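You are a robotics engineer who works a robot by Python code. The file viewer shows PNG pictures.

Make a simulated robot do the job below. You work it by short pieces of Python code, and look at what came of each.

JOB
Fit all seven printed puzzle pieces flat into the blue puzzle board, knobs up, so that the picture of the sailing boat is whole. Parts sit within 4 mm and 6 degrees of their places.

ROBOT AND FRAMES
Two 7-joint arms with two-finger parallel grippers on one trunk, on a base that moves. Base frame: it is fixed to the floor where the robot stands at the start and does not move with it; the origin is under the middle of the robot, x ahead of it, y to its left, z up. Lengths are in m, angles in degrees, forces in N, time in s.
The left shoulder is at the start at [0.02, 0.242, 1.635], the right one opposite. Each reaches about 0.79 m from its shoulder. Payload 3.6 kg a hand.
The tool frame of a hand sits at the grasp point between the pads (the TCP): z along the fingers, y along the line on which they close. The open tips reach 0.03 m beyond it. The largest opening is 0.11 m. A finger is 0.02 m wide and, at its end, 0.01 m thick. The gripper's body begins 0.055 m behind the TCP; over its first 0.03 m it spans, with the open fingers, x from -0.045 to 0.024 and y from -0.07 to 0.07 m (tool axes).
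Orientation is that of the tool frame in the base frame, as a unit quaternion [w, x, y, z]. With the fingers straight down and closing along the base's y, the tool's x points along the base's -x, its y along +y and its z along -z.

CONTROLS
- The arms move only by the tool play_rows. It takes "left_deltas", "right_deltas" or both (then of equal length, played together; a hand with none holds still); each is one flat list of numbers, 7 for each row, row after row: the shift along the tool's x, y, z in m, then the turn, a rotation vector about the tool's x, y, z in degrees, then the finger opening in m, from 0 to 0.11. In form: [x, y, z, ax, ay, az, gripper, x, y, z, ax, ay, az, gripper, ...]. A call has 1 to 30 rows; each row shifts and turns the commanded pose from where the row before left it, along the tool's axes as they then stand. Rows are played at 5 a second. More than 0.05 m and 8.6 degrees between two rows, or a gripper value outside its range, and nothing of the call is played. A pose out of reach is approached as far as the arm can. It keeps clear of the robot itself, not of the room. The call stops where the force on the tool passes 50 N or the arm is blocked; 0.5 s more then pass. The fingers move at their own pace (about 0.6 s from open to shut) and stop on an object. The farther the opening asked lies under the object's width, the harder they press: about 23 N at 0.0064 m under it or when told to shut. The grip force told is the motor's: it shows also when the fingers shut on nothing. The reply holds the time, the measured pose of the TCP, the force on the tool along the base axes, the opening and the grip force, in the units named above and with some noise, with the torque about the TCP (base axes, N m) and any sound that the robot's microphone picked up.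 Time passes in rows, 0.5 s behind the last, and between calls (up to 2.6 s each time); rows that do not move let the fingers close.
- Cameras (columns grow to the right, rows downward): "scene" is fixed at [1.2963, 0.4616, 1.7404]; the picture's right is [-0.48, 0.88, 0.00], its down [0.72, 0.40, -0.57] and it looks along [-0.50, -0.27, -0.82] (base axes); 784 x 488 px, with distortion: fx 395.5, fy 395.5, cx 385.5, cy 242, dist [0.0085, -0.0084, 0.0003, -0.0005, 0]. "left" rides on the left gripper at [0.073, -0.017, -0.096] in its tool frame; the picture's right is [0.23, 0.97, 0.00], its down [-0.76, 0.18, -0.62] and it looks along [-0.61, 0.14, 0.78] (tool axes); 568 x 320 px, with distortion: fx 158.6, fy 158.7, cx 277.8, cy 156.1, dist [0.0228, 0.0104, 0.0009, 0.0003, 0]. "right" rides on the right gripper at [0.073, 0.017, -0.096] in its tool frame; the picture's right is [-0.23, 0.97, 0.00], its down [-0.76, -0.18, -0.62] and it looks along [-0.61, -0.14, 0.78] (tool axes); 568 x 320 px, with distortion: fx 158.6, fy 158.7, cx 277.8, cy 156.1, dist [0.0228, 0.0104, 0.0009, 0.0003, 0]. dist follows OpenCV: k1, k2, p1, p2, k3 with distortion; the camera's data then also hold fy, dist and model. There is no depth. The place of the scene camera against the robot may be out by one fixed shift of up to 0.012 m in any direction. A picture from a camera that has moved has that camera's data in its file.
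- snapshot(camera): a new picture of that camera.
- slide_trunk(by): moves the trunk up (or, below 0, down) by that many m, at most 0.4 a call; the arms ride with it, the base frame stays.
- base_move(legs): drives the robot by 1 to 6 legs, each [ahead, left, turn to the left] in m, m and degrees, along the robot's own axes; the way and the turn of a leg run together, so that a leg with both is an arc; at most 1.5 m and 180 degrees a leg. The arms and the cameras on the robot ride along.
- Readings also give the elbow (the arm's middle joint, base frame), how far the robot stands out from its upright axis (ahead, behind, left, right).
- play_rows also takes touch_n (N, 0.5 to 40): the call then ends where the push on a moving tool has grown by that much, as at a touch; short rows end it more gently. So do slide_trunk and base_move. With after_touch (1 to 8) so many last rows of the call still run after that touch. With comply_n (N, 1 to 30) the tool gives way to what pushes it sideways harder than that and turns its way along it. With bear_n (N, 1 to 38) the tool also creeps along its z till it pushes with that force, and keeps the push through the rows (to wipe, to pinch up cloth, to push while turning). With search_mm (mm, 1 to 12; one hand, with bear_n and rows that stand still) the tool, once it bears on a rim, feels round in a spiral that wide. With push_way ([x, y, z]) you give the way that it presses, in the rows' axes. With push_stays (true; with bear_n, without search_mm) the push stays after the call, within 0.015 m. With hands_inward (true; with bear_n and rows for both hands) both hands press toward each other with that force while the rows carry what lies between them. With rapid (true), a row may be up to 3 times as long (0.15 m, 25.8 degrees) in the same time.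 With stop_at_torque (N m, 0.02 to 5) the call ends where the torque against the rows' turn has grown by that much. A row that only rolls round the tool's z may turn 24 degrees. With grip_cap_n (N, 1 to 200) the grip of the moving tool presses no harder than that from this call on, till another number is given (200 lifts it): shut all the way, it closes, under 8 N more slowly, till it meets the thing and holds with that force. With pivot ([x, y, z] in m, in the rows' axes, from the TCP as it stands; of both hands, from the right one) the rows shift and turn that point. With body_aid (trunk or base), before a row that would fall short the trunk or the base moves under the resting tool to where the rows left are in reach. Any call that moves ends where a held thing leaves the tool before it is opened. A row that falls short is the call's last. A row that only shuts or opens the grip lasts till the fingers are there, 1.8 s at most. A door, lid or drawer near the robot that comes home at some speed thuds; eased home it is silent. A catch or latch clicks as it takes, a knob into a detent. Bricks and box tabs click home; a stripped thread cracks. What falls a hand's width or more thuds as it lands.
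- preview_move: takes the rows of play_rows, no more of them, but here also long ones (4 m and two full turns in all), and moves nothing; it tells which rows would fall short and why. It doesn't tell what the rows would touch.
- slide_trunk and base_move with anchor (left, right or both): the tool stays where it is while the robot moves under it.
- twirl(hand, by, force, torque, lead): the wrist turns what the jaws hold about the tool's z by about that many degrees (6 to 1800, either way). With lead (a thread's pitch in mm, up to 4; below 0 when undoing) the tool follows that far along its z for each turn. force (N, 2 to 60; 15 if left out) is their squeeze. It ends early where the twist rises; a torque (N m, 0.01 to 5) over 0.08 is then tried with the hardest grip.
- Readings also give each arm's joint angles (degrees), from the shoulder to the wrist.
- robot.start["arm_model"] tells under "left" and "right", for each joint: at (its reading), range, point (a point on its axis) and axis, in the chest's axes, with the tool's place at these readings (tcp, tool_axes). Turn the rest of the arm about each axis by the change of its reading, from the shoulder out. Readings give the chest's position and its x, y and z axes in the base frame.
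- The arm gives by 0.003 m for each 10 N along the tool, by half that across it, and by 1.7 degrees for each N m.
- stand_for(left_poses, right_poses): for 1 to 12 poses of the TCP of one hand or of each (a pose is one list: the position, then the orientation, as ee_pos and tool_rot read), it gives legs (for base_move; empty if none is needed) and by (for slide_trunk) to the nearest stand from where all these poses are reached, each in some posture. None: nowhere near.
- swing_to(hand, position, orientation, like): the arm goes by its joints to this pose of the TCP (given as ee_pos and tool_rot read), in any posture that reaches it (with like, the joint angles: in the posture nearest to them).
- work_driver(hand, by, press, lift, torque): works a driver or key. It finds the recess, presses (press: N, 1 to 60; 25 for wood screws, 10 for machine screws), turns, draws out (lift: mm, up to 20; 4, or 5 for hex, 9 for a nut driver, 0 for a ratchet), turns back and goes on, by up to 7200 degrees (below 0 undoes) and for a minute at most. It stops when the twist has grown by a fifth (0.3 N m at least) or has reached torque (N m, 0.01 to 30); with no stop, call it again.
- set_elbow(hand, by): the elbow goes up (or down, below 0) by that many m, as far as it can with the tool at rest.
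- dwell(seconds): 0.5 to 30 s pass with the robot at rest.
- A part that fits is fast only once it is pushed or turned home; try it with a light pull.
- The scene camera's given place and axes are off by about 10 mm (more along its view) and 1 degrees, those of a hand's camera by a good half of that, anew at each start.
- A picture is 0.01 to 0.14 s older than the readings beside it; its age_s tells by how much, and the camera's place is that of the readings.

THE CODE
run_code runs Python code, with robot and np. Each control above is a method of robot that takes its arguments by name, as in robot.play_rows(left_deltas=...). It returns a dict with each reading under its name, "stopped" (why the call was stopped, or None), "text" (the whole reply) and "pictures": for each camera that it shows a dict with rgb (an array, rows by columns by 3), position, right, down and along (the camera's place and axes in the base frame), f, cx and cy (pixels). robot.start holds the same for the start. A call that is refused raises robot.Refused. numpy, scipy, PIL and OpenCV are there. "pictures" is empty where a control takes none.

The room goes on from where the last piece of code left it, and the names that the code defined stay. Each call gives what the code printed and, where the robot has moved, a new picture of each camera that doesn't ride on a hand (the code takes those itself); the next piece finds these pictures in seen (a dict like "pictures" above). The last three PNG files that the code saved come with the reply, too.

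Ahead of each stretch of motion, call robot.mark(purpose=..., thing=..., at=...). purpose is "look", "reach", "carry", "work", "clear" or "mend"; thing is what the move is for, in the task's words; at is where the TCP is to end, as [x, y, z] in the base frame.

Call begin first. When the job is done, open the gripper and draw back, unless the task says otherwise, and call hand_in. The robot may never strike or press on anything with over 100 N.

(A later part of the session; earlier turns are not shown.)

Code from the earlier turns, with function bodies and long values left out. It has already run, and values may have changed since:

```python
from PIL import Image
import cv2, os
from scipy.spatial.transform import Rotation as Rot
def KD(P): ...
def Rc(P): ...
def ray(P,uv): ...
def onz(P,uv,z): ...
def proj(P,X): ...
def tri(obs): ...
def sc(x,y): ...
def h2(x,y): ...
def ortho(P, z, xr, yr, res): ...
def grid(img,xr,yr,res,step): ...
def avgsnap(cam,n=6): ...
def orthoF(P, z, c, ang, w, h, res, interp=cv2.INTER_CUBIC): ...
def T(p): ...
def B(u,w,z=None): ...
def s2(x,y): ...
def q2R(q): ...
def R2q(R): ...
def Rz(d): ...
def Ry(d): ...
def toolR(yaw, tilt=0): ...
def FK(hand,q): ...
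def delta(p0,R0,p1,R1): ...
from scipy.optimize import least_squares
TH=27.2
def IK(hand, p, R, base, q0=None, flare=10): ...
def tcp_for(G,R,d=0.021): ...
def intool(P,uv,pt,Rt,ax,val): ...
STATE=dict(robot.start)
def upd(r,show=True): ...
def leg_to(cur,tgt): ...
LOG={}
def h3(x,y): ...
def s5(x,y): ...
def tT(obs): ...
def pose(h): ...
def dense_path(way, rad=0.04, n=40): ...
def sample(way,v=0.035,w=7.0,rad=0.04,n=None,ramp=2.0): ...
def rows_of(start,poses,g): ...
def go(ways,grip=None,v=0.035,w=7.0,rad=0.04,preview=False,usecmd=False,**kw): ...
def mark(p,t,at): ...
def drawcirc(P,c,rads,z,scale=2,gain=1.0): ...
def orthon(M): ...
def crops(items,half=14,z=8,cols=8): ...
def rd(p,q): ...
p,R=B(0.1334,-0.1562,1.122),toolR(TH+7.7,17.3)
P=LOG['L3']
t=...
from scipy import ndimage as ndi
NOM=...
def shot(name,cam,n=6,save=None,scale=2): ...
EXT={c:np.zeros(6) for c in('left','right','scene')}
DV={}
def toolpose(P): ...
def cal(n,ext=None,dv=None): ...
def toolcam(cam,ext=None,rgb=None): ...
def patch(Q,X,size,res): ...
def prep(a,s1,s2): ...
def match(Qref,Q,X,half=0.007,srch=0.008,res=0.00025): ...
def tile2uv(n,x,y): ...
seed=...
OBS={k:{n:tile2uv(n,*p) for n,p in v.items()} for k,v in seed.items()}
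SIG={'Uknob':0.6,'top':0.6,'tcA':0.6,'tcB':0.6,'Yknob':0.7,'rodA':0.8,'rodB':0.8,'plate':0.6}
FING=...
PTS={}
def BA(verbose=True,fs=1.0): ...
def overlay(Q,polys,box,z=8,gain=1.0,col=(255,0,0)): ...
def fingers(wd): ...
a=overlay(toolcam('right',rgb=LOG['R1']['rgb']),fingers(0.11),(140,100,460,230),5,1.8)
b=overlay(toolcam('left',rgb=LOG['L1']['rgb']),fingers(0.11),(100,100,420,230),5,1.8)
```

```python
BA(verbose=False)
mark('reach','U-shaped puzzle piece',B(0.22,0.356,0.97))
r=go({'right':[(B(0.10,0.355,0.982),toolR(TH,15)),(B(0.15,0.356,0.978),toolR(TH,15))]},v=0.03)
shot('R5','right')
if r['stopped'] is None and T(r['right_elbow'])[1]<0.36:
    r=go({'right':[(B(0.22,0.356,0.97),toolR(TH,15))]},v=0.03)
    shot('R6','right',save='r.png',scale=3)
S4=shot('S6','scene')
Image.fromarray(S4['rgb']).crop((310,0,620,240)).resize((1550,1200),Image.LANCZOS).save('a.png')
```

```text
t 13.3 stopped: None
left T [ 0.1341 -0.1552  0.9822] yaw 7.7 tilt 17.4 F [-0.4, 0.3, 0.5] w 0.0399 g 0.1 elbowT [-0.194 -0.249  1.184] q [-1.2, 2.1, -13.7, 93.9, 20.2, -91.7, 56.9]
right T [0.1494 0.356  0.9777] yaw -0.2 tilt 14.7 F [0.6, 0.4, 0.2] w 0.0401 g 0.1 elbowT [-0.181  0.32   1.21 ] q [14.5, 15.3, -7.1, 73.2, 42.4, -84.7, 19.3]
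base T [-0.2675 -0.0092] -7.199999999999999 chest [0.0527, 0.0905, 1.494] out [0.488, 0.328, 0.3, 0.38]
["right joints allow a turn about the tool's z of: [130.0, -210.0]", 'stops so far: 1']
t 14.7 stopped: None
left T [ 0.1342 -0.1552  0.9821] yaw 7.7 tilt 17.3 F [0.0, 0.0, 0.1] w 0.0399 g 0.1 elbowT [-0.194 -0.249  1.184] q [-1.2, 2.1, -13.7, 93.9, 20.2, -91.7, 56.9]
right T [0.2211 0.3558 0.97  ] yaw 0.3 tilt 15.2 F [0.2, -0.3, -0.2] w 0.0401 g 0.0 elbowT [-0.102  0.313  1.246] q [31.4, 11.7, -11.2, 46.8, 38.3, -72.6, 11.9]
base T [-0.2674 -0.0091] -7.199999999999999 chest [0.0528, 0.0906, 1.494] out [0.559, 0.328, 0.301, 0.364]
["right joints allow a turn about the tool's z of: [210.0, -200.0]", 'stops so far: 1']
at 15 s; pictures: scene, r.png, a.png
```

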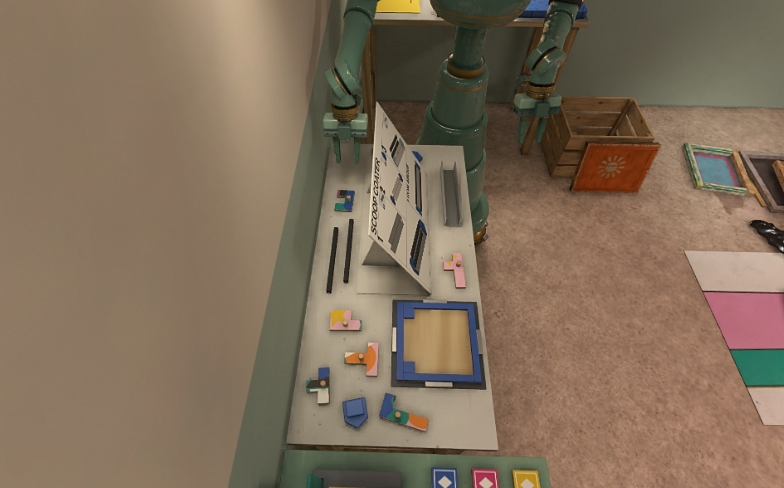

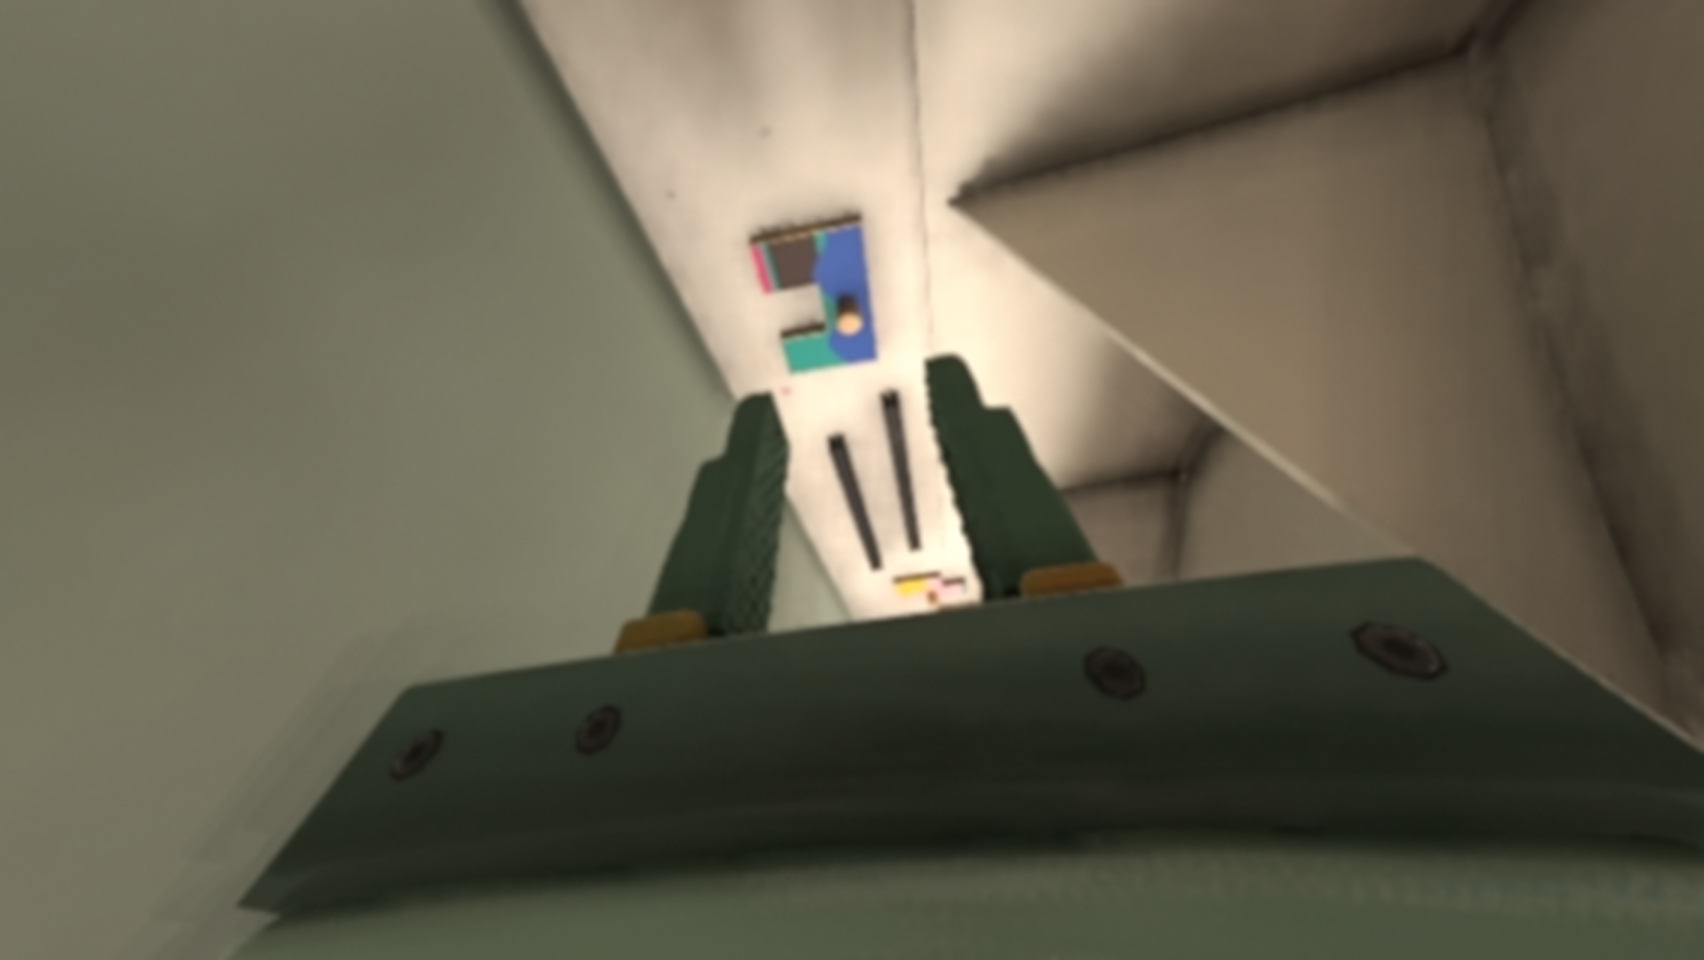

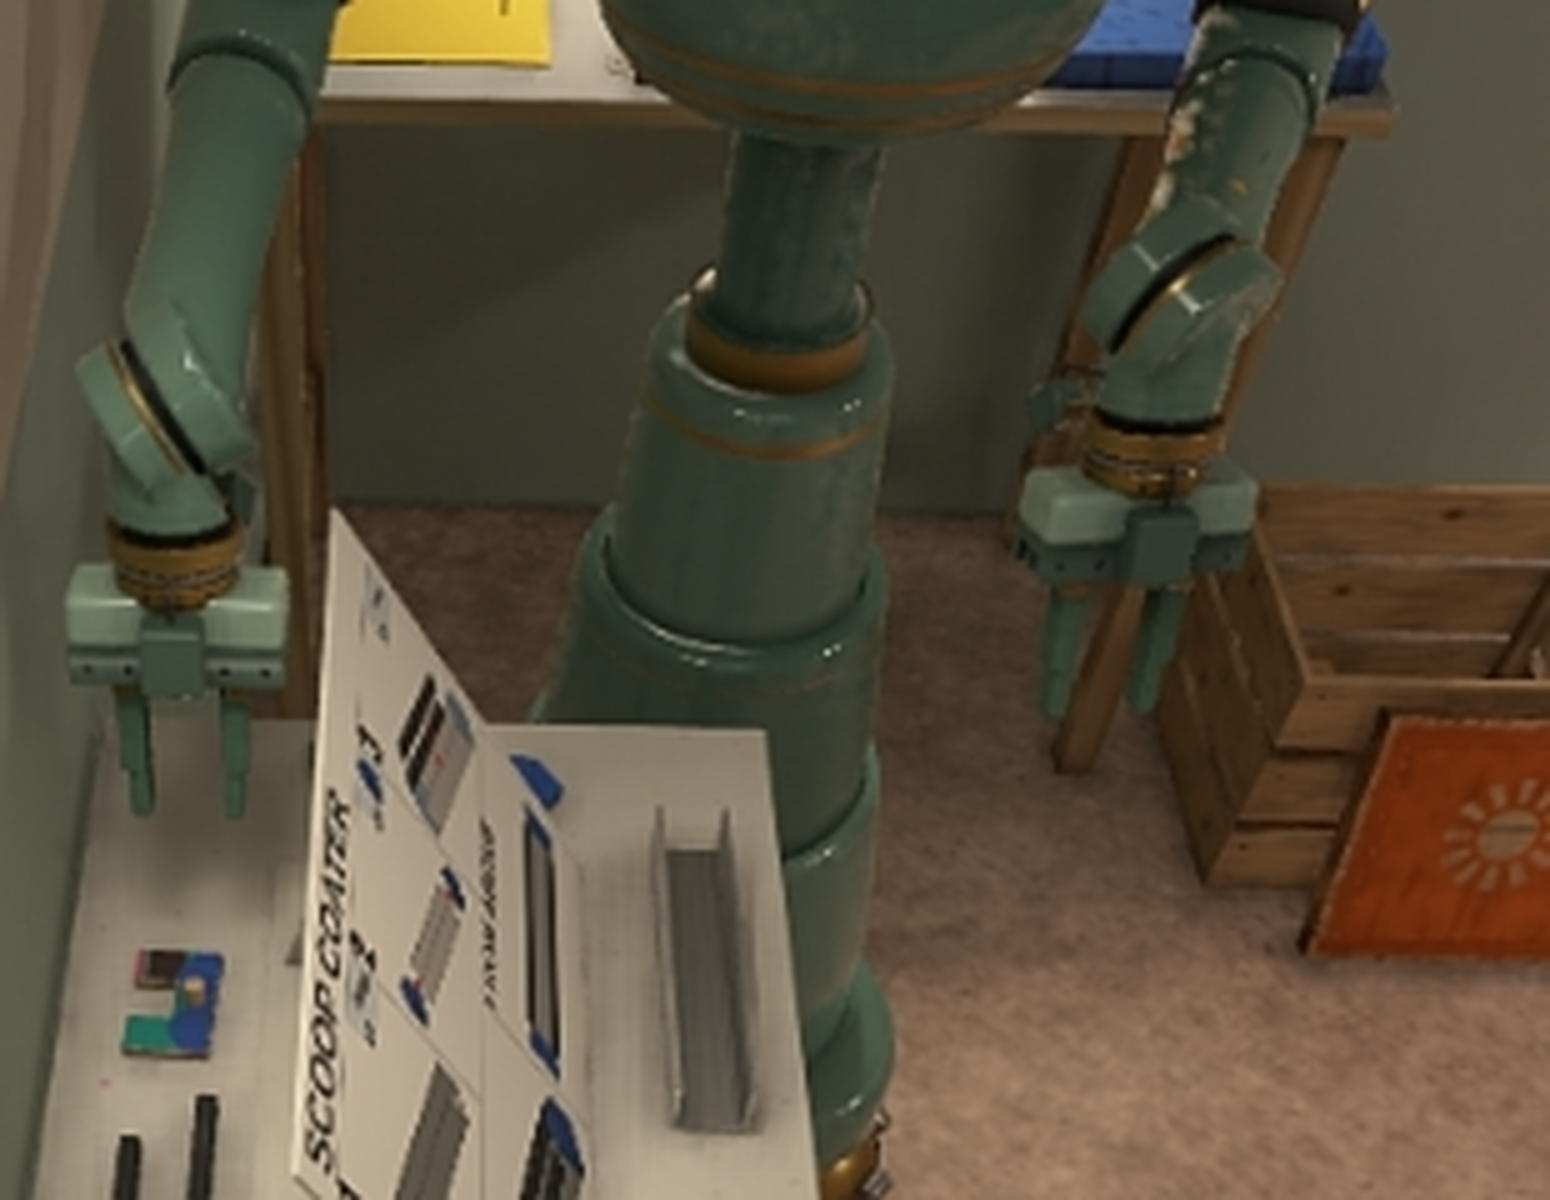

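```python
mark('reach','U-shaped puzzle piece',B(0.262,0.357,0.895))
r=upd(robot.slide_trunk(by=-0.175,anchor='both'))
if r['stopped'] is None and T(r['right_elbow'])[1]<0.37:
    ways={'right':[(B(0.262,0.357,0.895),toolR(TH,15))]}
    go(ways,preview=True)
    r=go(ways,v=0.03,grip={'right':0.03})
    shot('R7','right',save='r.png',scale=3)
S4=shot('S7','scene')
Image.fromarray(S4['rgb']).crop((310,0,620,240)).resize((1550,1200),Image.LANCZOS).save('a.png')
```

```text
t 16.5 stopped: None
left T [ 0.1341 -0.1556  0.983 ] yaw 7.7 tilt 17.4 F [-0.1, 0.9, 0.4] w 0.0399 g 0.1 elbowT [-0.196 -0.228  1.114] q [-1.6, -2.4, -9.8, 107.7, 25.0, -109.1, 57.9]
right T [0.2191 0.3567 0.9706] yaw 0.2 tilt 15.2 F [-0.3, -0.1, -0.2] w 0.0401 g 0.0 elbowT [-0.116  0.321  1.167] q [27.7, 12.9, -7.2, 67.3, 43.9, -93.0, 21.6]
base T [-0.2674 -0.0091] -7.199999999999999 chest [0.055, 0.09, 1.4265] out [0.558, 0.328, 0.297, 0.367]
['left hand out of reach, approached as far as the arm can: row 1', 'stops so far: 1']
5 rows right hand would fall short: row 5 (row 5: the arm is stretched; short by 0.005 m and 0.0 degrees; the last pose is in reach with the trunk moved by -0.1 m; with body_aid the robot looks for a place from which the rows are in reach)
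t 18.0 stopped: None
left T [ 0.1338 -0.1555  0.9827] yaw 7.7 tilt 17.4 F [0.7, -0.3, -0.3] w 0.0399 g 0.0 elbowT [-0.197 -0.226  1.113] q [-1.6, -2.6, -9.6, 108.2, 25.2, -109.7, 57.9]
right T [0.2605 0.3559 0.8996] yaw 0.3 tilt 15.2 F [0.1, -0.5, 1.3] w 0.0301 g 0.1 elbowT [-0.011  0.296  1.256] q [53.2, 6.9, -16.5, 6.6, 39.0, -51.4, -3.1]
base T [-0.2675 -0.0092] -7.199999999999999 chest [0.0557, 0.0904, 1.4241] out [0.598, 0.328, 0.297, 0.36]
['right hand out of reach, approached as far as the arm can: row 5 (row 5: the arm is stretched; short by 0.006 m and 0.0 degrees)', "right joints allow a turn about the tool's z of: [170.0, -170.0]", 'stops so far: 1']
at 18 s; pictures: scene, r.png, a.png
```

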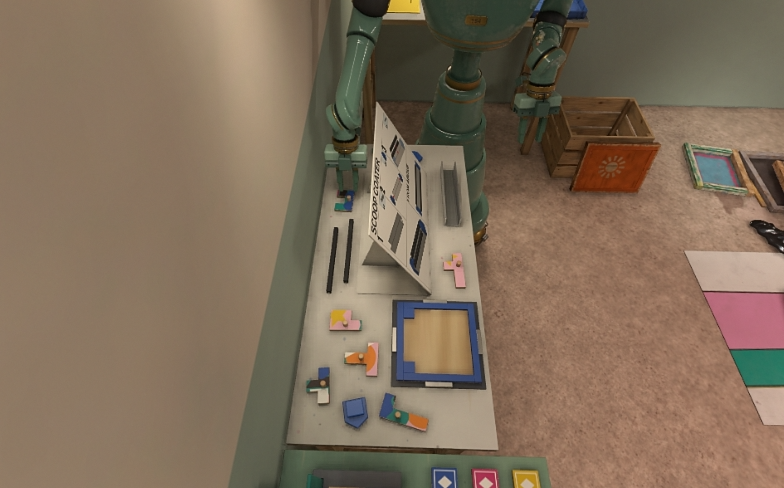

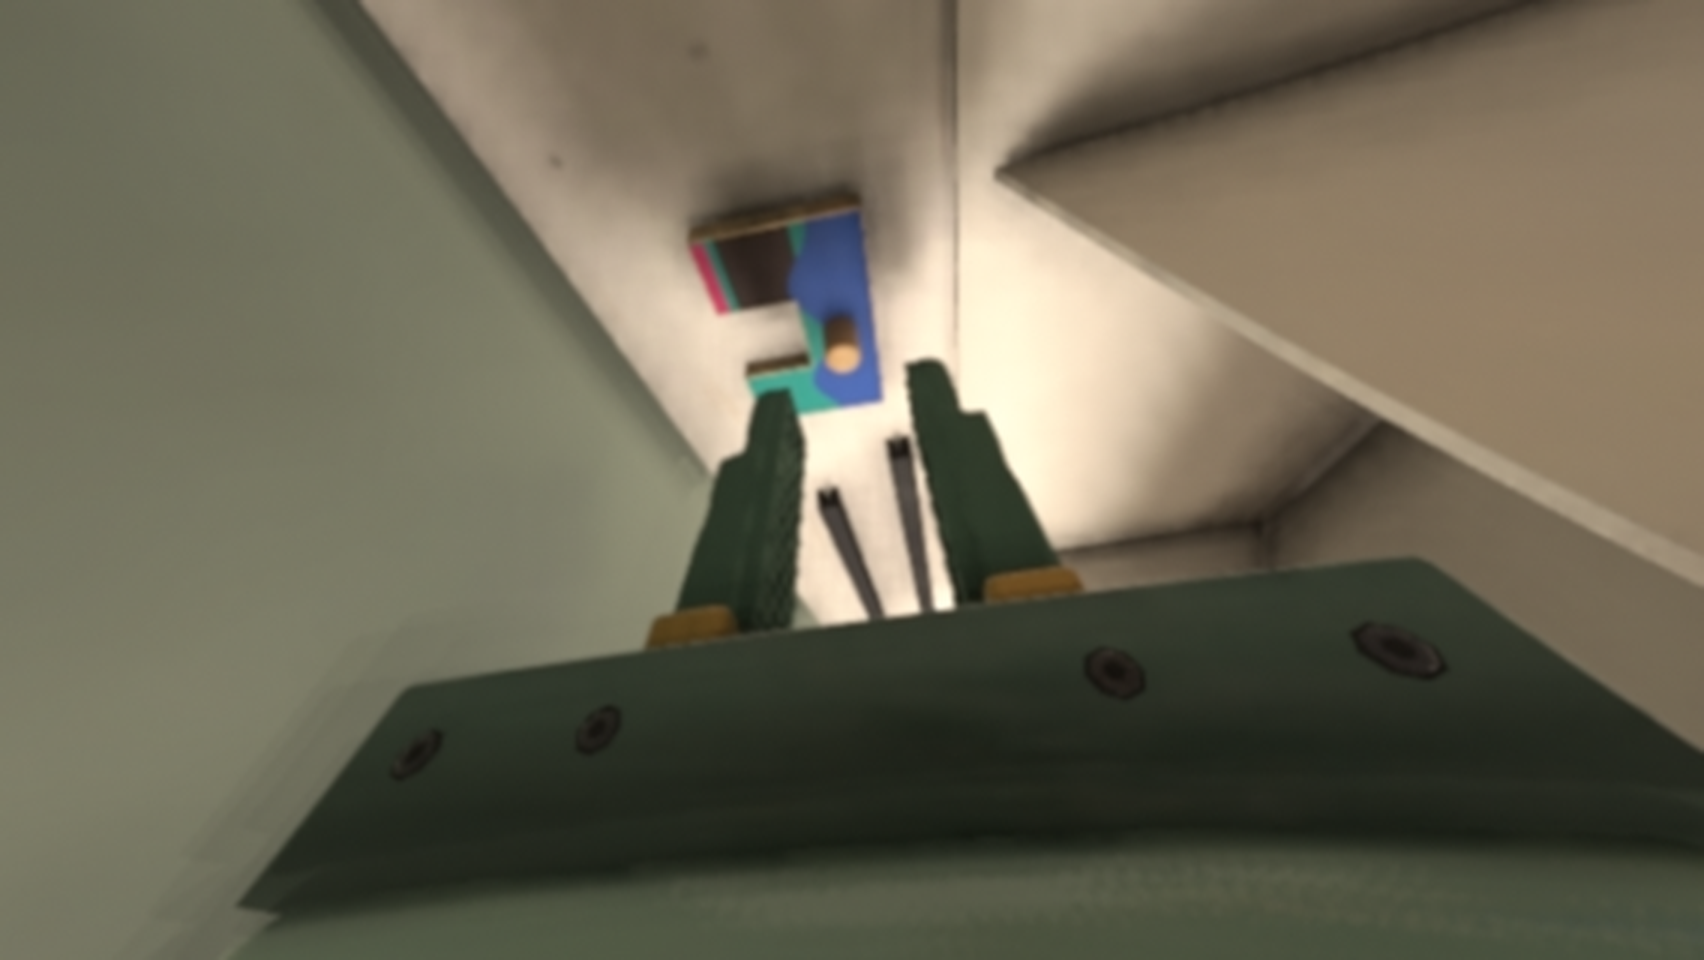

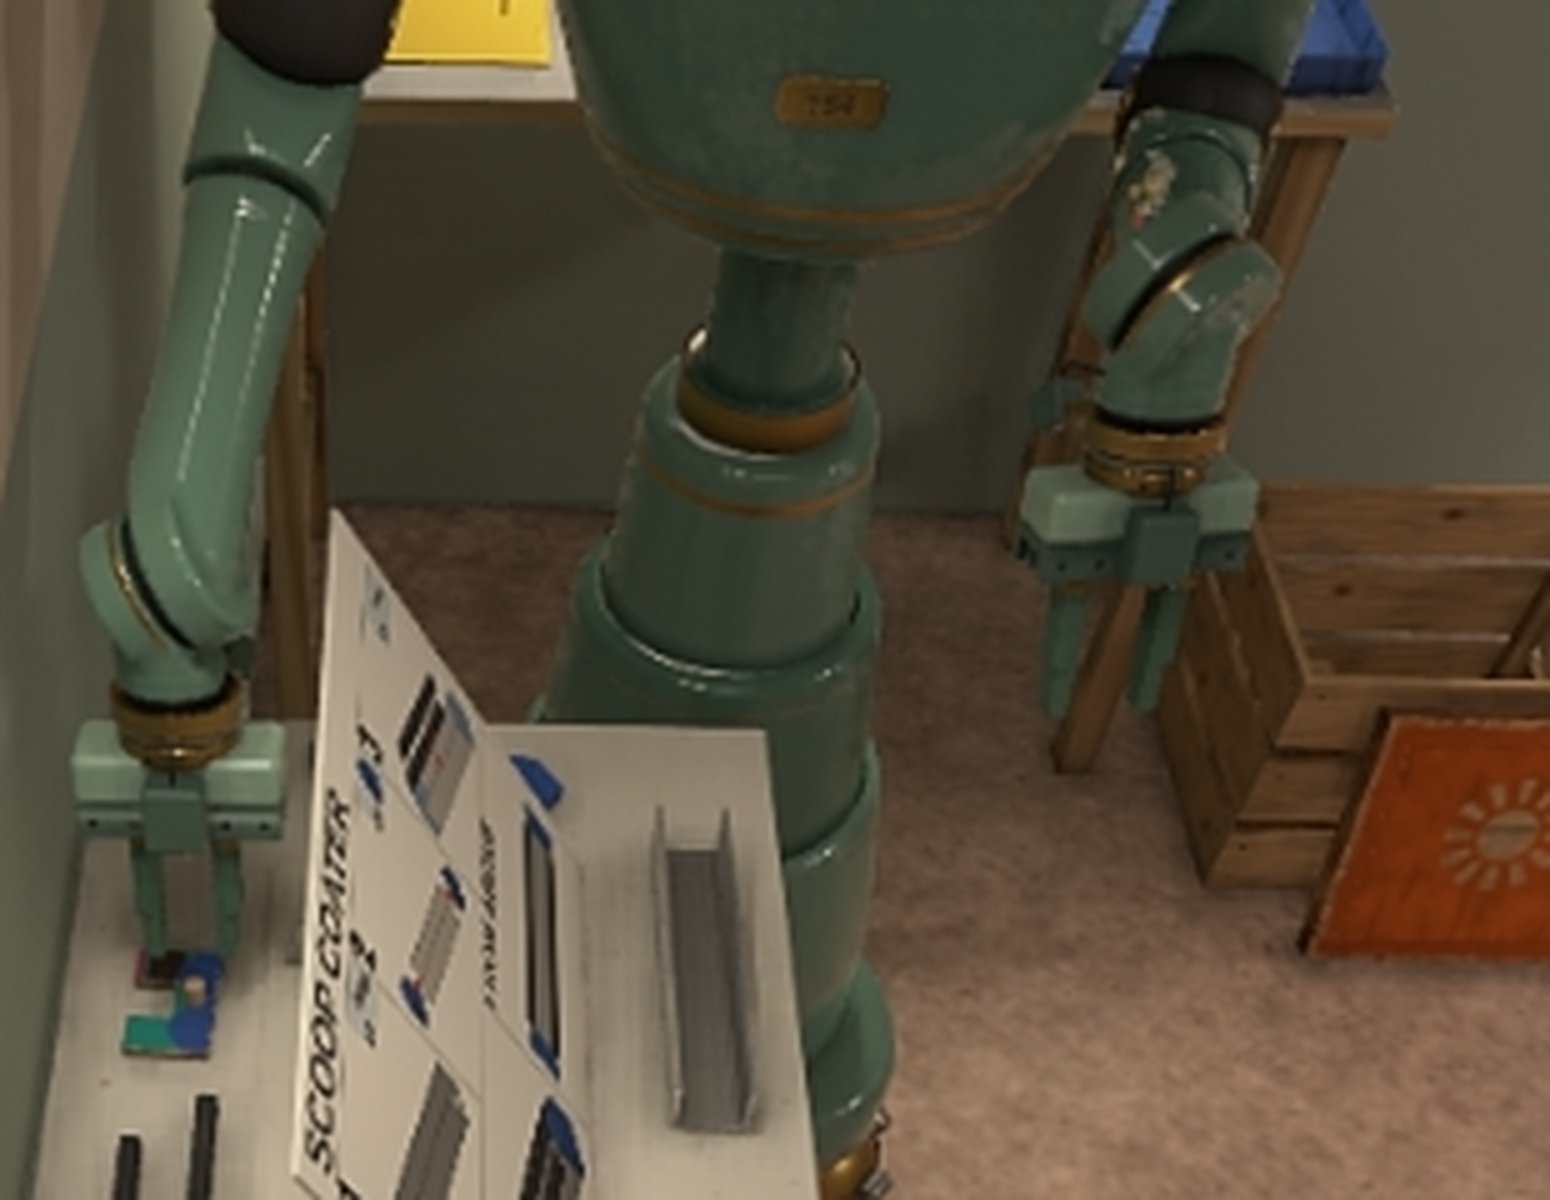

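```python
CELLS={'Y':[(0,1),(0,2),(0,3),(0,4),(1,2)],'P':[(1,0),(1,1),(2,0),(2,1),(3,0)],'T':[(1,3),(1,4),(1,5),(2,4),(3,4)],'W':[(2,2),(2,3),(3,1),(3,2),(4,1)],'t':[(3,3),(4,3),(5,3),(4,4)],'L':[(2,5),(3,5),(4,5),(5,5),(5,4)],'U':[(4,0),(5,0),(5,1),(5,2),(4,2)]}
KNOB={'Y':(0,2),'P':(2,0),'T':(2,4),'W':(3,2),'t':(4,3),'L':(4,5),'U':(5,1)}
CELLS['B']=[c for k in list(CELLS) for c in CELLS[k]]; KNOB['B']=(2.5,2.5); assert len(set(CELLS['B']))==34
def _outline(k):
    E={}
    cs=set(CELLS[k])
    for r_,c in cs:
        x,y=c-KNOB[k][1],-(r_-KNOB[k][0])
        if (r_+1,c) not in cs: E[(x-.5,y-.5)]=(x+.5,y-.5)
        if (r_,c+1) not in cs: E[(x+.5,y-.5)]=(x+.5,y+.5)
        if (r_-1,c) not in cs: E[(x+.5,y+.5)]=(x-.5,y+.5)
        if (r_,c-1) not in cs: E[(x-.5,y+.5)]=(x-.5,y-.5)
    p=min(E);L=[p]
    while E[L[-1]]!=p: L.append(E[L[-1]])
    L=np.array(L);V=[];N=[]
    for i in range(len(L)):
        a=L[i]-L[i-1];b=L[(i+1)%len(L)]-L[i]
        if abs(a[0]*b[1]-a[1]*b[0])>.1: V.append(L[i]);N.append(np.array([a[1],-a[0]])+np.array([b[1],-b[0]]))
    return np.array(V),np.array(N)
OUT={k:_outline(k) for k in CELLS}
GEO=dict(c=0.0255,g=0.0005,th=0.009,kr=0.005,kh=0.015)
def outline(k,c=None,g=None):
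    V,N=OUT[k]; return V*(GEO['c'] if c is None else c)-N*(GEO['g'] if g is None else g)
def place(pts,ps):  # ps: x,y,z(top),phi
    pts=np.array(pts,float); 
    if pts.shape[1]==2: pts=np.c_[pts,np.zeros(len(pts))]
    M=Rz(ps[3])
    if len(ps)>4: M=Rot.from_rotvec(np.radians([ps[4],ps[5],0])).as_matrix()@M
    return pts@M.T+ps[:3]
def circ(r_,z,n=24): th=np.linspace(0,2*np.pi,n+1); return np.c_[r_*np.cos(th),r_*np.sin(th),np.full(n+1,z)]
def drawpiece(k,ps,g=None,bottom=False,knob=True):
    o=outline(k,g=g);o=np.vstack([o,o[:1]]); L=[place(o,ps)]
    if k!='B' and knob: L+=[place(circ(GEO['kr'],GEO['kh']),ps),place(circ(GEO['kr'],0),ps)]
    if bottom: L.append(place(np.c_[o,np.full(len(o),-GEO['th'])],ps))
    return L
def hullmask(Q,pts,m):
    uv=proj(Q,pts); uv=uv[uv[:,0]>-1000]
    if len(uv)>2: cv2.fillConvexPoly(m,cv2.convexHull(np.round(uv).astype(np.int32)),1)
def boxpts(x,y,z): return np.array([(a,b,c) for a in x for b in y for c in z],float)
def occmask(Q,extra=()):
    m=np.zeros(Q['rgb'].shape[:2],np.uint8)
    if Q['cam']!='scene':
        C=toolcam(Q['cam']);wd=Q.get('width',0.11)/2
        for s in(-1,1):
            hullmask(C,boxpts((-.01,.01),(s*wd,s*(wd+.01)),(-.06,.03)),m); hullmask(C,boxpts((-.011,.011),(s*wd,s*(wd+.017)),(-.06,.003)),m)
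        uv=proj(C,[(0.024,-.05,-.0555),(0.024,.05,-.0555)]);d=uv[1]-uv[0]
        cv2.fillConvexPoly(m,np.round([uv[0]-d*.3,uv[1]+d*.3,uv[1]+d*.3+[0,400],uv[0]-d*.3+[0,400]]).astype(np.int32),1)
    for e in extra: hullmask(Q,e,m)
    return cv2.dilate(m,np.ones((5,5),np.uint8))
def knobhull(ps): return np.vstack([place(circ(GEO['kr'],0),ps),place(circ(GEO['kr'],GEO['kh']),ps)])
def edgeobs(Q,k,ps,win=0.002,g=None,mask=None,step=0.002,minc=14):
    # returns rows: edge index, position along the edge (0..1), u, v, contrast, side visible
    o=outline(k,g=g); m=occmask(Q,[knobhull(ps)] if k!='B' else []) if mask is None else mask
    img=Q['rgb'].astype(np.float32); out=[]
    offs=np.arange(-win-0.001,win+0.00101,0.0001)
    for i in range(len(o)):
        a,b=o[i],o[(i+1)%len(o)];L=np.linalg.norm(b-a);d=(b-a)/L;n=np.array([d[1],-d[0]])
        for s in np.linspace(0.003,L-0.003,int((L-0.006)/step)+1):
            pts=(a+d*(s+np.linspace(-.001,.001,5))[:,None])[:,None,:]+offs[None,:,None]*n
            X=place(pts.reshape(-1,2),ps); uv=proj(Q,X).astype(np.float32).reshape(5,len(offs),2)
            if uv[...,0].min()<2 or uv[...,1].min()<2 or uv[...,0].max()>img.shape[1]-3 or uv[...,1].max()>img.shape[0]-3: continue
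            if m[np.round(uv[2,10:-10,1]).astype(int),np.round(uv[2,10:-10,0]).astype(int)].any(): continue
            pr=np.stack([ndi.map_coordinates(img[...,ch],[uv[...,1].ravel(),uv[...,0].ravel()],order=1).reshape(5,-1).mean(0) for ch in range(3)],1)
            t=uv[2,-1]-uv[2,0]; e=uv[-1,len(offs)//2]-uv[0,len(offs)//2]; e/=np.linalg.norm(e); pxs=abs(t[0]*e[1]-t[1]*e[0])/(len(offs)-1)
            gr=np.linalg.norm(ndi.gaussian_filter1d(pr,0.55/pxs,axis=0,order=1,mode='nearest'),axis=1)/pxs
            js=[j for j in range(10,len(offs)-10) if gr[j]>=gr[j-1] and gr[j]>gr[j+1]]
            if not js: continue
            j=max(js,key=lambda j:gr[j]*np.exp(-0.5*(offs[j]/(0.6*win))**2))
            if gr[j]<minc: continue
            nw=place([n],np.r_[0,0,0,ps[3]])[0]; side=(Q['position']-X[len(X)//2])@nw>0
            out.append((i,s/L,uv[2,j,0],uv[2,j,1],gr[j],side!=(k=='B')))
    return np.array(out).reshape(-1,6)
def edgeres(Q,k,ps,ob,c=None,g=None):
    o=outline(k,c,g); i=ob[:,0].astype(int); a=o[i];b=o[(i+1)%len(o)]; p=a+(b-a)*ob[:,1:2]; d=(b-a)/np.linalg.norm(b-a,axis=1)[:,None]
    u0=proj(Q,place(p,ps));u1=proj(Q,place(p+d*.001,ps));e=u1-u0;e/=np.linalg.norm(e,axis=1)[:,None]; v=ob[:,2:4]-u0
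    return e[:,0]*v[:,1]-e[:,1]*v[:,0]
def fitpiece(Qs,k,ps,free=(0,1,3),g=None,fitg=False,fitc=False,wins=(0.004,0.002,0.0015),masks=None,verbose=True):
    ps=np.array(ps,float);free=list(free);g=GEO['g'] if g is None else g;c=GEO['c']
    for win in wins:
        obs=[edgeobs(Q,k,ps,win,g,None if masks is None else masks[j]) for j,Q in enumerate(Qs)]
        def un(x):
            p=ps.copy();p[free]=x[:len(free)];return p,(x[-2] if fitc else c),(x[-1] if fitg else g)
        def res(x):
            p,c_,g_=un(x); return np.r_[np.concatenate([edgeres(Q,k,p,ob,c_,g_) for Q,ob in zip(Qs,obs) if len(ob)]),(x[-2]-c)*10,(x[-1]-g)*10]
        s=least_squares(res,np.r_[ps[free],c,g],loss='cauchy',f_scale=0.3 if win<0.003 else 1.0,x_scale=[1 if f>2 else .001 for f in free]+[.001,.001])
        ps,c_,g=un(s.x)
    if verbose: print(k,'T',T(ps[:3]),'rel %.2f'%((ps[3]-TH)%360-180),ps[4:],'c %.2f g %.2f'%(c_*1000,g*1000),'n',[len(o) for o in obs],'mad %.2f'%np.median(np.abs(s.fun[:-2])))
    return ps,obs
def autobox(Q,polys,pad=12):
    uv=proj(Q,np.vstack(polys));uv=uv[uv[:,0]>-1000]; return (int(uv[:,0].min()-pad),int(uv[:,1].min()-pad),int(uv[:,0].max()+pad),int(uv[:,1].max()+pad))
def showfit(Q,polys,ob=None,size=700,gain=1.2,box=None):
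    b=box or autobox(Q,polys); L=max(b[2]-b[0],b[3]-b[1]); cx,cy=(b[0]+b[2])/2,(b[1]+b[3])/2; b=(cx-L/2,cy-L/2,cx+L/2,cy+L/2); z=size/L
    t=overlay(Q,polys,b,z,gain)
    if ob is not None:
        for o in ob: cv2.circle(t,(int((o[2]-b[0])*z),int((o[3]-b[1])*z)),2,(0,255,255) if o[5] else (0,255,0),-1)
    return cv2.resize(t,(size,size))
for n in('R2','R4','L2','L3','L4'): LOG[n]['width']=0.04
PS={}
ps0=np.r_[B(0.276,0.357,0.828),TH+180-1]
Qs=[cal(n) for n in('R7','R6','R5')]
for Q in Qs: fitpiece([Q],'U',ps0,fitg=True)
PS['U'],obs=fitpiece(Qs,'U',ps0,free=(0,1,2,3),fitg=True,fitc=True)
Qw=[cal(n) for n in('R4','R2','L1')]
PS['W'],obw=fitpiece(Qw,'W',np.r_[B(0.0885,0.2596,0.829),TH+7],free=(0,1,2,3),fitg=True,fitc=True)
Image.fromarray(np.vstack([np.hstack([showfit(Qs[i],drawpiece('U',PS['U'],bottom=True),obs[i]) for i in(0,1)]),np.hstack([showfit(Qw[i],drawpiece('W',PS['W']),obw[i]) for i in(0,2)])])).save('a.png')
```

```text
code23:76: RuntimeWarning: invalid value encountered in divide
  u0=proj(Q,place(p,ps));u1=proj(Q,place(p+d*.001,ps));e=u1-u0;e/=np.linalg.norm(e,axis=1)[:,None]; v=ob[:,2:4]-u0
U T [0.2745 0.3574 0.828 ] rel -2.25 [] c 25.50 g 0.97 n [110] mad 0.13
U T [0.2733 0.358  0.828 ] rel -2.16 [] c 25.50 g 0.67 n [130] mad 0.17
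U T [0.2721 0.3571 0.828 ] rel -2.40 [] c 25.50 g 0.70 n [123] mad 0.09
U T [0.2777 0.3578 0.8228] rel -2.51 [] c 25.90 g 0.86 n [110, 122, 112] mad 0.17
W T [0.0876 0.2592 0.8273] rel -173.64 [] c 25.91 g 0.76 n [110, 111, 110] mad 0.14
at 18 s; pictures: a.png
```

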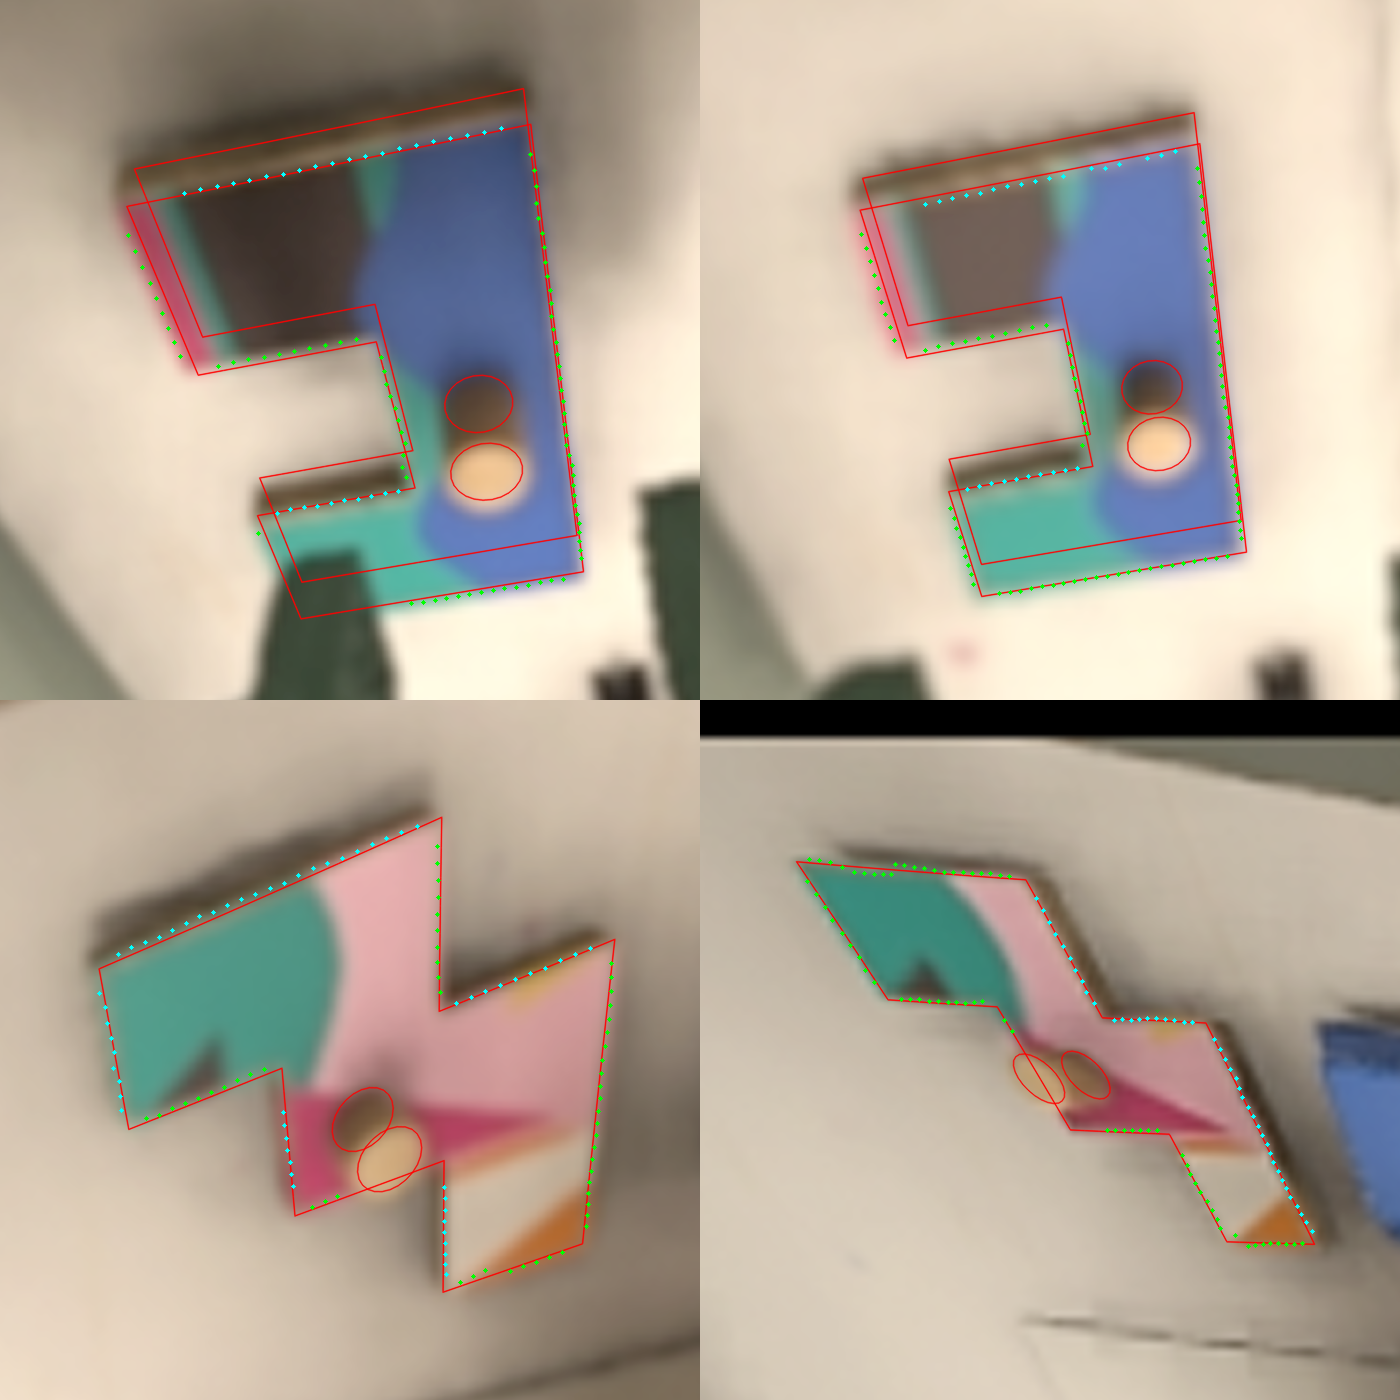

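```python
GEO.update(c=0.026,g=0.00075,th=0.010,kr=0.006,kh=0.016)
# general adjustment: variables by name, factors as (names, function, robust scale)
VAR={}
for c in EXT: VAR['E'+c]=EXT[c].copy()
VAR['zt']=np.array([0.826]);VAR['c']=np.array([0.026]);VAR['gleft']=np.array([0.00075]);VAR['gright']=np.array([0.00075]);VAR['gscene']=np.array([0.00075])
VAR['kh']=np.array([0.016])
EDG={}   # (view,object) -> observations
OBJ={}   # object -> dict(k=shape, z=name of height variable, hand=None or the hand that holds it)
def objpose(name,V): 
    o=OBJ[name]; v=V['O'+name]
    return np.r_[v[0],v[1],V[o['z']][0],np.degrees(v[2])]
def addobj(name,k,ps,z='zt'):
    OBJ[name]=dict(k=k,z=z); VAR['O'+name]=np.array([ps[0],ps[1],np.radians(ps[3])])
    if z not in VAR: VAR[z]=np.array([ps[2]])
def gname(n,name): return ('gB' if OBJ[name]['k']=='B' else 'g')+LOG[n]['cam']
def reobs(pairs=None,win=0.0018):
    for n,name in (pairs or list(EDG)):
        Q=cal(n); ps=objpose(name,VAR); k=OBJ[name]['k']
        extra=([knobhull(ps)] if k!='B' else [])+list(OCC.get(n,[]))
        EDG[(n,name)]=edgeobs(Q,k,ps,win,VAR[gname(n,name)][0],occmask(Q,extra))
OCC={}; KOBS={}; EXTRA=[]
def vcal(n,V): return cal(n,V['E'+LOG[n]['cam']],V.get('D'+n))
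def solve(verbose=True,iters=6,fs=0.8,es=0.7,fixed=()):
    F=[]
    def vn(n):
        if LOG[n]['cam']=='scene': return ['Escene']
        VAR.setdefault('D'+n,DV.get(n,np.zeros(6)).copy()); return ['E'+LOG[n]['cam'],'D'+n]
    for k in OBS:
        if len(OBS[k])<2: continue
        if 'P'+k not in VAR: VAR['P'+k]=PTS[k].copy() if k in PTS else tri([(cal(n),uv) for n,uv in OBS[k].items()])[0]
        for n,uv in OBS[k].items(): F.append((vn(n)+['P'+k],lambda V,n=n,k=k,uv=np.array(uv):(proj(vcal(n,V),V['P'+k])[0]-uv)/SIG.get(k,0.35),2,('pt',n)))
    for (n,name),ob in EDG.items():
        if len(ob)<3: continue
        sg=es*(1.3 if LOG[n]['cam']=='right' else 1)*np.where(ob[:,5]>0,1.5,1)
        F.append((vn(n)+['O'+name,OBJ[name]['z'],'c',gname(n,name)],lambda V,n=n,name=name,ob=ob,sg=sg:np.nan_to_num(edgeres(vcal(n,V),OBJ[name]['k'],objpose(name,V),ob,V['c'][0],V[gname(n,name)][0]))/sg,0.6,('e',n,name)))
    for c in FING: F.append((['E'+c],lambda V,c=c:(proj(toolcam(c,V['E'+c]),[f[0] for f in FING[c]])-np.array([f[1] for f in FING[c]])).ravel()/(fs*(1.5 if c=='right' else 1)),2,('f',c)))
    for c in EXT: F.append((['E'+c],lambda V,c=c:V['E'+c]/(np.array([.012]*3+[.015]*3) if c=='scene' else np.array([.005,.005,.009]+[.009]*3)),None,None))
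    F+=EXTRA
    names=sorted({a for f in F for a in f[0]})
    for a in names:
        if a[0]=='D': F.append(([a],lambda V,a=a:V[a]/np.array([DSIG[0]]*3+[DSIG[1]]*3),None,None))
    names=[a for a in names if a not in fixed]
    off=dict(zip(names,np.cumsum([0]+[len(VAR[a]) for a in names]))); N=sum(len(VAR[a]) for a in names)
    for it in range(iters):
        H=np.eye(N)*1e-2;b=np.zeros(N)
        for ns,fn,rb,_ in F:
            r0=fn(VAR);w=np.ones(len(r0)) if rb is None else 1/(1+(r0/rb)**2); J=[];ix=[]
            for a in ns:
                if a in fixed: continue
                for j in range(len(VAR[a])):
                    V=dict(VAR);V[a]=VAR[a].copy();V[a][j]+=1e-6;J.append((fn(V)-r0)/1e-6);ix.append(off[a]+j)
            if not J: continue
            J=np.array(J);H[np.ix_(ix,ix)]+=(J*w)@J.T;b[ix]+=(J*w)@r0
        dx=-np.linalg.solve(H,b)
        for a in names: VAR[a]=VAR[a]+dx[off[a]:off[a]+len(VAR[a])]
    for c in EXT: EXT[c]=VAR['E'+c].copy()
    for a in names:
        if a[0]=='D': DV[a[1:]]=VAR[a].copy()
        if a[0]=='P': PTS[a[1:]]=VAR[a].copy()
    GEO['c']=float(VAR['c'][0])
    sd=np.sqrt(np.diag(np.linalg.inv(H)))
    if verbose:
        for a in names:
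            v=VAR[a];s=sd[off[a]:off[a]+len(v)]
            if a[0]=='E' or (a[0]=='D' and verbose>1): print(a,(v[:3]*1000).round(1),np.degrees(v[3:]).round(2),'+-',(s[:3]*1000).round(1),np.degrees(s[3:]).round(2))
            elif a[0]=='O': print(a,T(v[:2]),'rel %.2f'%((np.degrees(v[2])-TH)%360-180),'+-',(s[:2]*1000).round(1),np.degrees(s[2]).round(2))
            elif a[0] not in 'DP': print(a,(v*1000).round(2),'+-',(s*1000).round(2))
        print('; '.join('%s %.2f'%('/'.join(t[1:]),np.median(np.abs(fn(VAR)))) for ns,fn,rb,t in F if t and t[0]!='pt'))
DSIG=[0.0005,0.0013]
addobj('U0','U',PS['U']);addobj('W0','W',PS['W'])
pairs=[(n,'U0') for n in('R7','R6','R5','R4','R2','R1','S0')]+[(n,'W0') for n in('R4','R2','R1','R0','L1','L0')]
for n in('R0','R1','L0','L1'): LOG[n]['width']=0.11
OBS['spE']=dict(R7=h3(697,50),R6=h3(765,131));OBS['spF']=dict(R7=h3(556,161),R6=h3(671,193))
OBS['Uknob'].update(R7=h3(842,356),R6=h3(849,322));OBS['rodA'].update(R7=h3(897,440),R6=h3(889,395));OBS['rodB'].update(R7=h3(827,492),R6=h3(836,439))
reobs(pairs,0.003);solve(False);reobs(pairs);solve(2)
for k in('Uknob','Wknob','spA','spC','spE','spF','top','plate'):print(k,T(PTS[k]))
```

```text
DL0 [-0.1  0.2  0. ] [0.01 0.   0.04] +- [0.4 0.4 0.5] [0.07 0.07 0.07]
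DL1 [ 0.1 -0.2 -0. ] [-0.01 -0.01 -0.04] +- [0.5 0.5 0.5] [0.07 0.07 0.07]
DR0 [-0.1  0.1  0.2] [0.02 0.   0.01] +- [0.4 0.4 0.5] [0.07 0.07 0.07]
DR1 [0.5 0.2 0.1] [ 0.03 -0.05  0.02] +- [0.4 0.4 0.4] [0.06 0.06 0.07]
DR2 [-0.7  0.1 -0.4] [ 0.    0.09 -0.01] +- [0.4 0.4 0.4] [0.06 0.06 0.06]
DR4 [ 0.2 -0.4 -0.5] [-0.05 -0.01  0.  ] +- [0.3 0.3 0.4] [0.07 0.06 0.06]
DR5 [ 0.3 -0.2  0.2] [-0.01 -0.03 -0.01] +- [0.4 0.4 0.4] [0.07 0.07 0.07]
DR6 [0.  0.4 0.1] [ 0.02  0.   -0.  ] +- [0.4 0.3 0.4] [0.07 0.07 0.07]
DR7 [-0.2 -0.2  0.2] [-0.01 -0.01  0.  ] +- [0.4 0.4 0.4] [0.07 0.07 0.07]
Eleft [ 2.4 -0.6 -1.2] [ 0.3  -0.01  0.3 ] +- [0.6 0.7 0.9] [0.19 0.17 0.14]
Eright [-6.1 -2.1 12.7] [-0.02 -0.43  0.18] +- [0.5 0.5 0.9] [0.1  0.11 0.14]
Escene [ 6.8 11.7  1.7] [ 0.84  0.35 -0.04] +- [6.4 7.7 5.7] [0.38 0.31 0.25]
OU0 [0.2756 0.3579] rel -2.41 +- [1.  0.6] 0.25
OW0 [0.0878 0.2597] rel -173.65 +- [0.7 0.6] 0.22
c [26.06] +- [0.11]
gleft [0.75] +- [0.15]
gright [0.99] +- [0.09]
gscene [-0.31] +- [0.38]
zt [826.] +- [1.11]
R7/U0 0.21; R6/U0 0.19; R5/U0 0.09; R4/U0 0.06; R2/U0 0.05; R1/U0 0.05; S0/U0 0.19; R4/W0 0.21; R2/W0 0.11; R1/W0 0.11; R0/W0 0.12; L1/W0 0.12; L0/W0 0.15; right 0.69; left 0.43
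Uknob [0.2764 0.3577 0.8391]
Wknob [0.0886 0.26   0.8407]
spA [0.1469 0.3558 0.8161]
spC [0.0671 0.3588 0.8184]
spE [0.1985 0.3741 0.8219]
spF [0.2113 0.419  0.8197]
top [0.1541 0.2756 1.0814]
plate [0.1564 0.3176 0.8187]
at 18 s; pictures: none, as the robot has not moved
```

```python
KU=B(0.276,0.358)
RU=toolR(TH,15)
def grasp_tcp(kxy,ztop,R,clear=0.0015):
    # the lowest corner of the tips is 'clear' above the piece's top, the knob's axis crosses the pads' middle
    zt=R[:,2]; s=np.hypot(zt[0],zt[1]); ztip=ztop+clear+0.01*s; zg=(ztip+ztop+0.015)/2
    d=0.03-(zg-ztip)/(-zt[2]); return np.r_[kxy[:2],zg]-d*zt
pg=grasp_tcp(KU,0.826,RU); print(T(pg))
mark('reach','U-shaped puzzle piece',pg)
r=upd(robot.slide_trunk(by=-0.10,anchor='right'))
ways={'right':[(pg+[0,0,0.018],RU),(pg+[0,0,0.004],RU)]}
go(ways,preview=True)
if r['chest position'][2]<1.335 and T(r['right_elbow'])[1]<0.37:
    r=go(ways,v=0.015,rad=0.008,grip={'right':0.021})
    shot('R8','right',save='r.png',scale=3)
    Q=cal('R8'); ps,ob=fitpiece([Q],'U',objpose('U0',VAR),g=0.001)
    Image.fromarray(showfit(Q,drawpiece('U',objpose('U0',VAR)),ob[0],900)).save('a.png')
```

```text
[0.2697 0.358  0.8591]
t 18.9 stopped: None
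left T [ 0.1325 -0.1552  0.9767] yaw 7.7 tilt 17.5 F [-0.3, 0.1, 0.6] w 0.0399 g 0.0 elbowT [-0.2   -0.228  1.108] q [-1.6, -2.5, -9.6, 108.1, 25.1, -109.4, 57.9]
right T [0.2607 0.3556 0.8991] yaw 0.4 tilt 15.1 F [-0.8, -0.2, -0.5] w 0.0301 g 0.1 elbowT [-0.006  0.291  1.262] q [55.5, 6.3, -16.0, 2.2, 38.6, -49.2, -5.1]
base T [-0.2674 -0.0091] -7.199999999999999 chest [0.0566, 0.0902, 1.4211] out [0.598, 0.328, 0.297, 0.36]
['right hand out of reach, approached as far as the arm can: row 1', 'stops so far: 1']
3 rows right hand would fall short: row 1, 2, 3 (row 1: the arm is stretched; short by 0.005 m and 0.0 degrees; the last pose is in reach with the trunk moved by -0.15 m; with body_aid the robot looks for a place from which the rows are in reach)
at 19 s; pictures: scene
```

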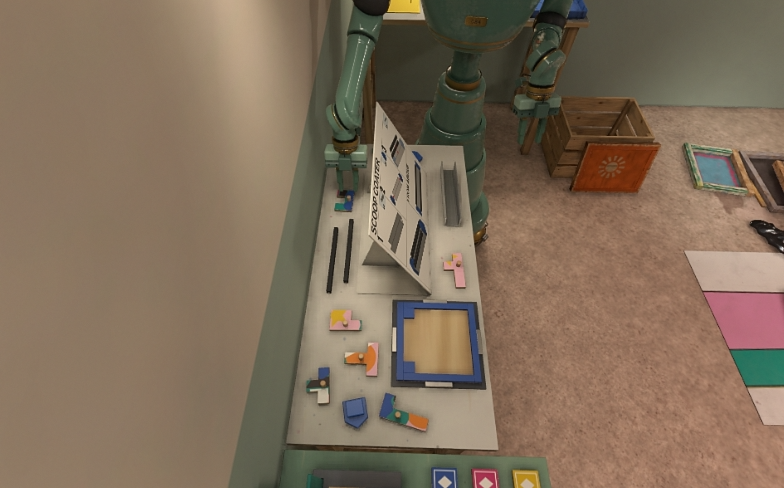

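```python
ways={'right':[(pg+[0,0,0.022],RU),(pg+[0,0,0.012],RU)]}
r=go(ways,v=0.015,rad=0.008,grip={'right':0.022},body_aid='trunk')
shot('R8','right',save='r.png',scale=3)
Q=cal('R8'); ps,ob=fitpiece([Q],'U',objpose('U0',VAR),g=0.001)
Image.fromarray(showfit(Q,drawpiece('U',objpose('U0',VAR)),ob[0],900)).save('a.png')
```

```text
t 20.4 stopped: None
left T [ 0.1334 -0.1555  0.9777] yaw 7.7 tilt 17.4 F [0.4, 0.1, 0.9] w 0.0399 g 0.1 elbowT [-0.193 -0.228  1.108] q [-1.6, -2.5, -9.7, 108.0, 25.1, -109.3, 57.9]
right T [0.2612 0.3575 0.896 ] yaw 0.4 tilt 15.1 F [0.3, 0.1, -0.2] w 0.0221 g 0.0 elbowT [-0.021  0.299  1.242] q [51.4, 7.5, -15.7, 10.8, 38.2, -53.8, -1.1]
base T [-0.2674 -0.0091] -7.199999999999999 chest [0.0567, 0.0903, 1.4214] out [0.599, 0.328, 0.297, 0.36]
['right hand out of reach, approached as far as the arm can: row 2 (row 2: the arm is stretched; short by 0.008 m and 0.0 degrees)', "right joints allow a turn about the tool's z of: [170.0, -170.0]", 'moved under the tool (ahead, left, up): [0.0, 0.0, 0.0]', 'stops so far: 1']
U T [0.2757 0.3581 0.826 ] rel -2.12 [] c 26.06 g 1.00 n [97] mad 0.25
at 20 s; pictures: scene, r.png, a.png
```

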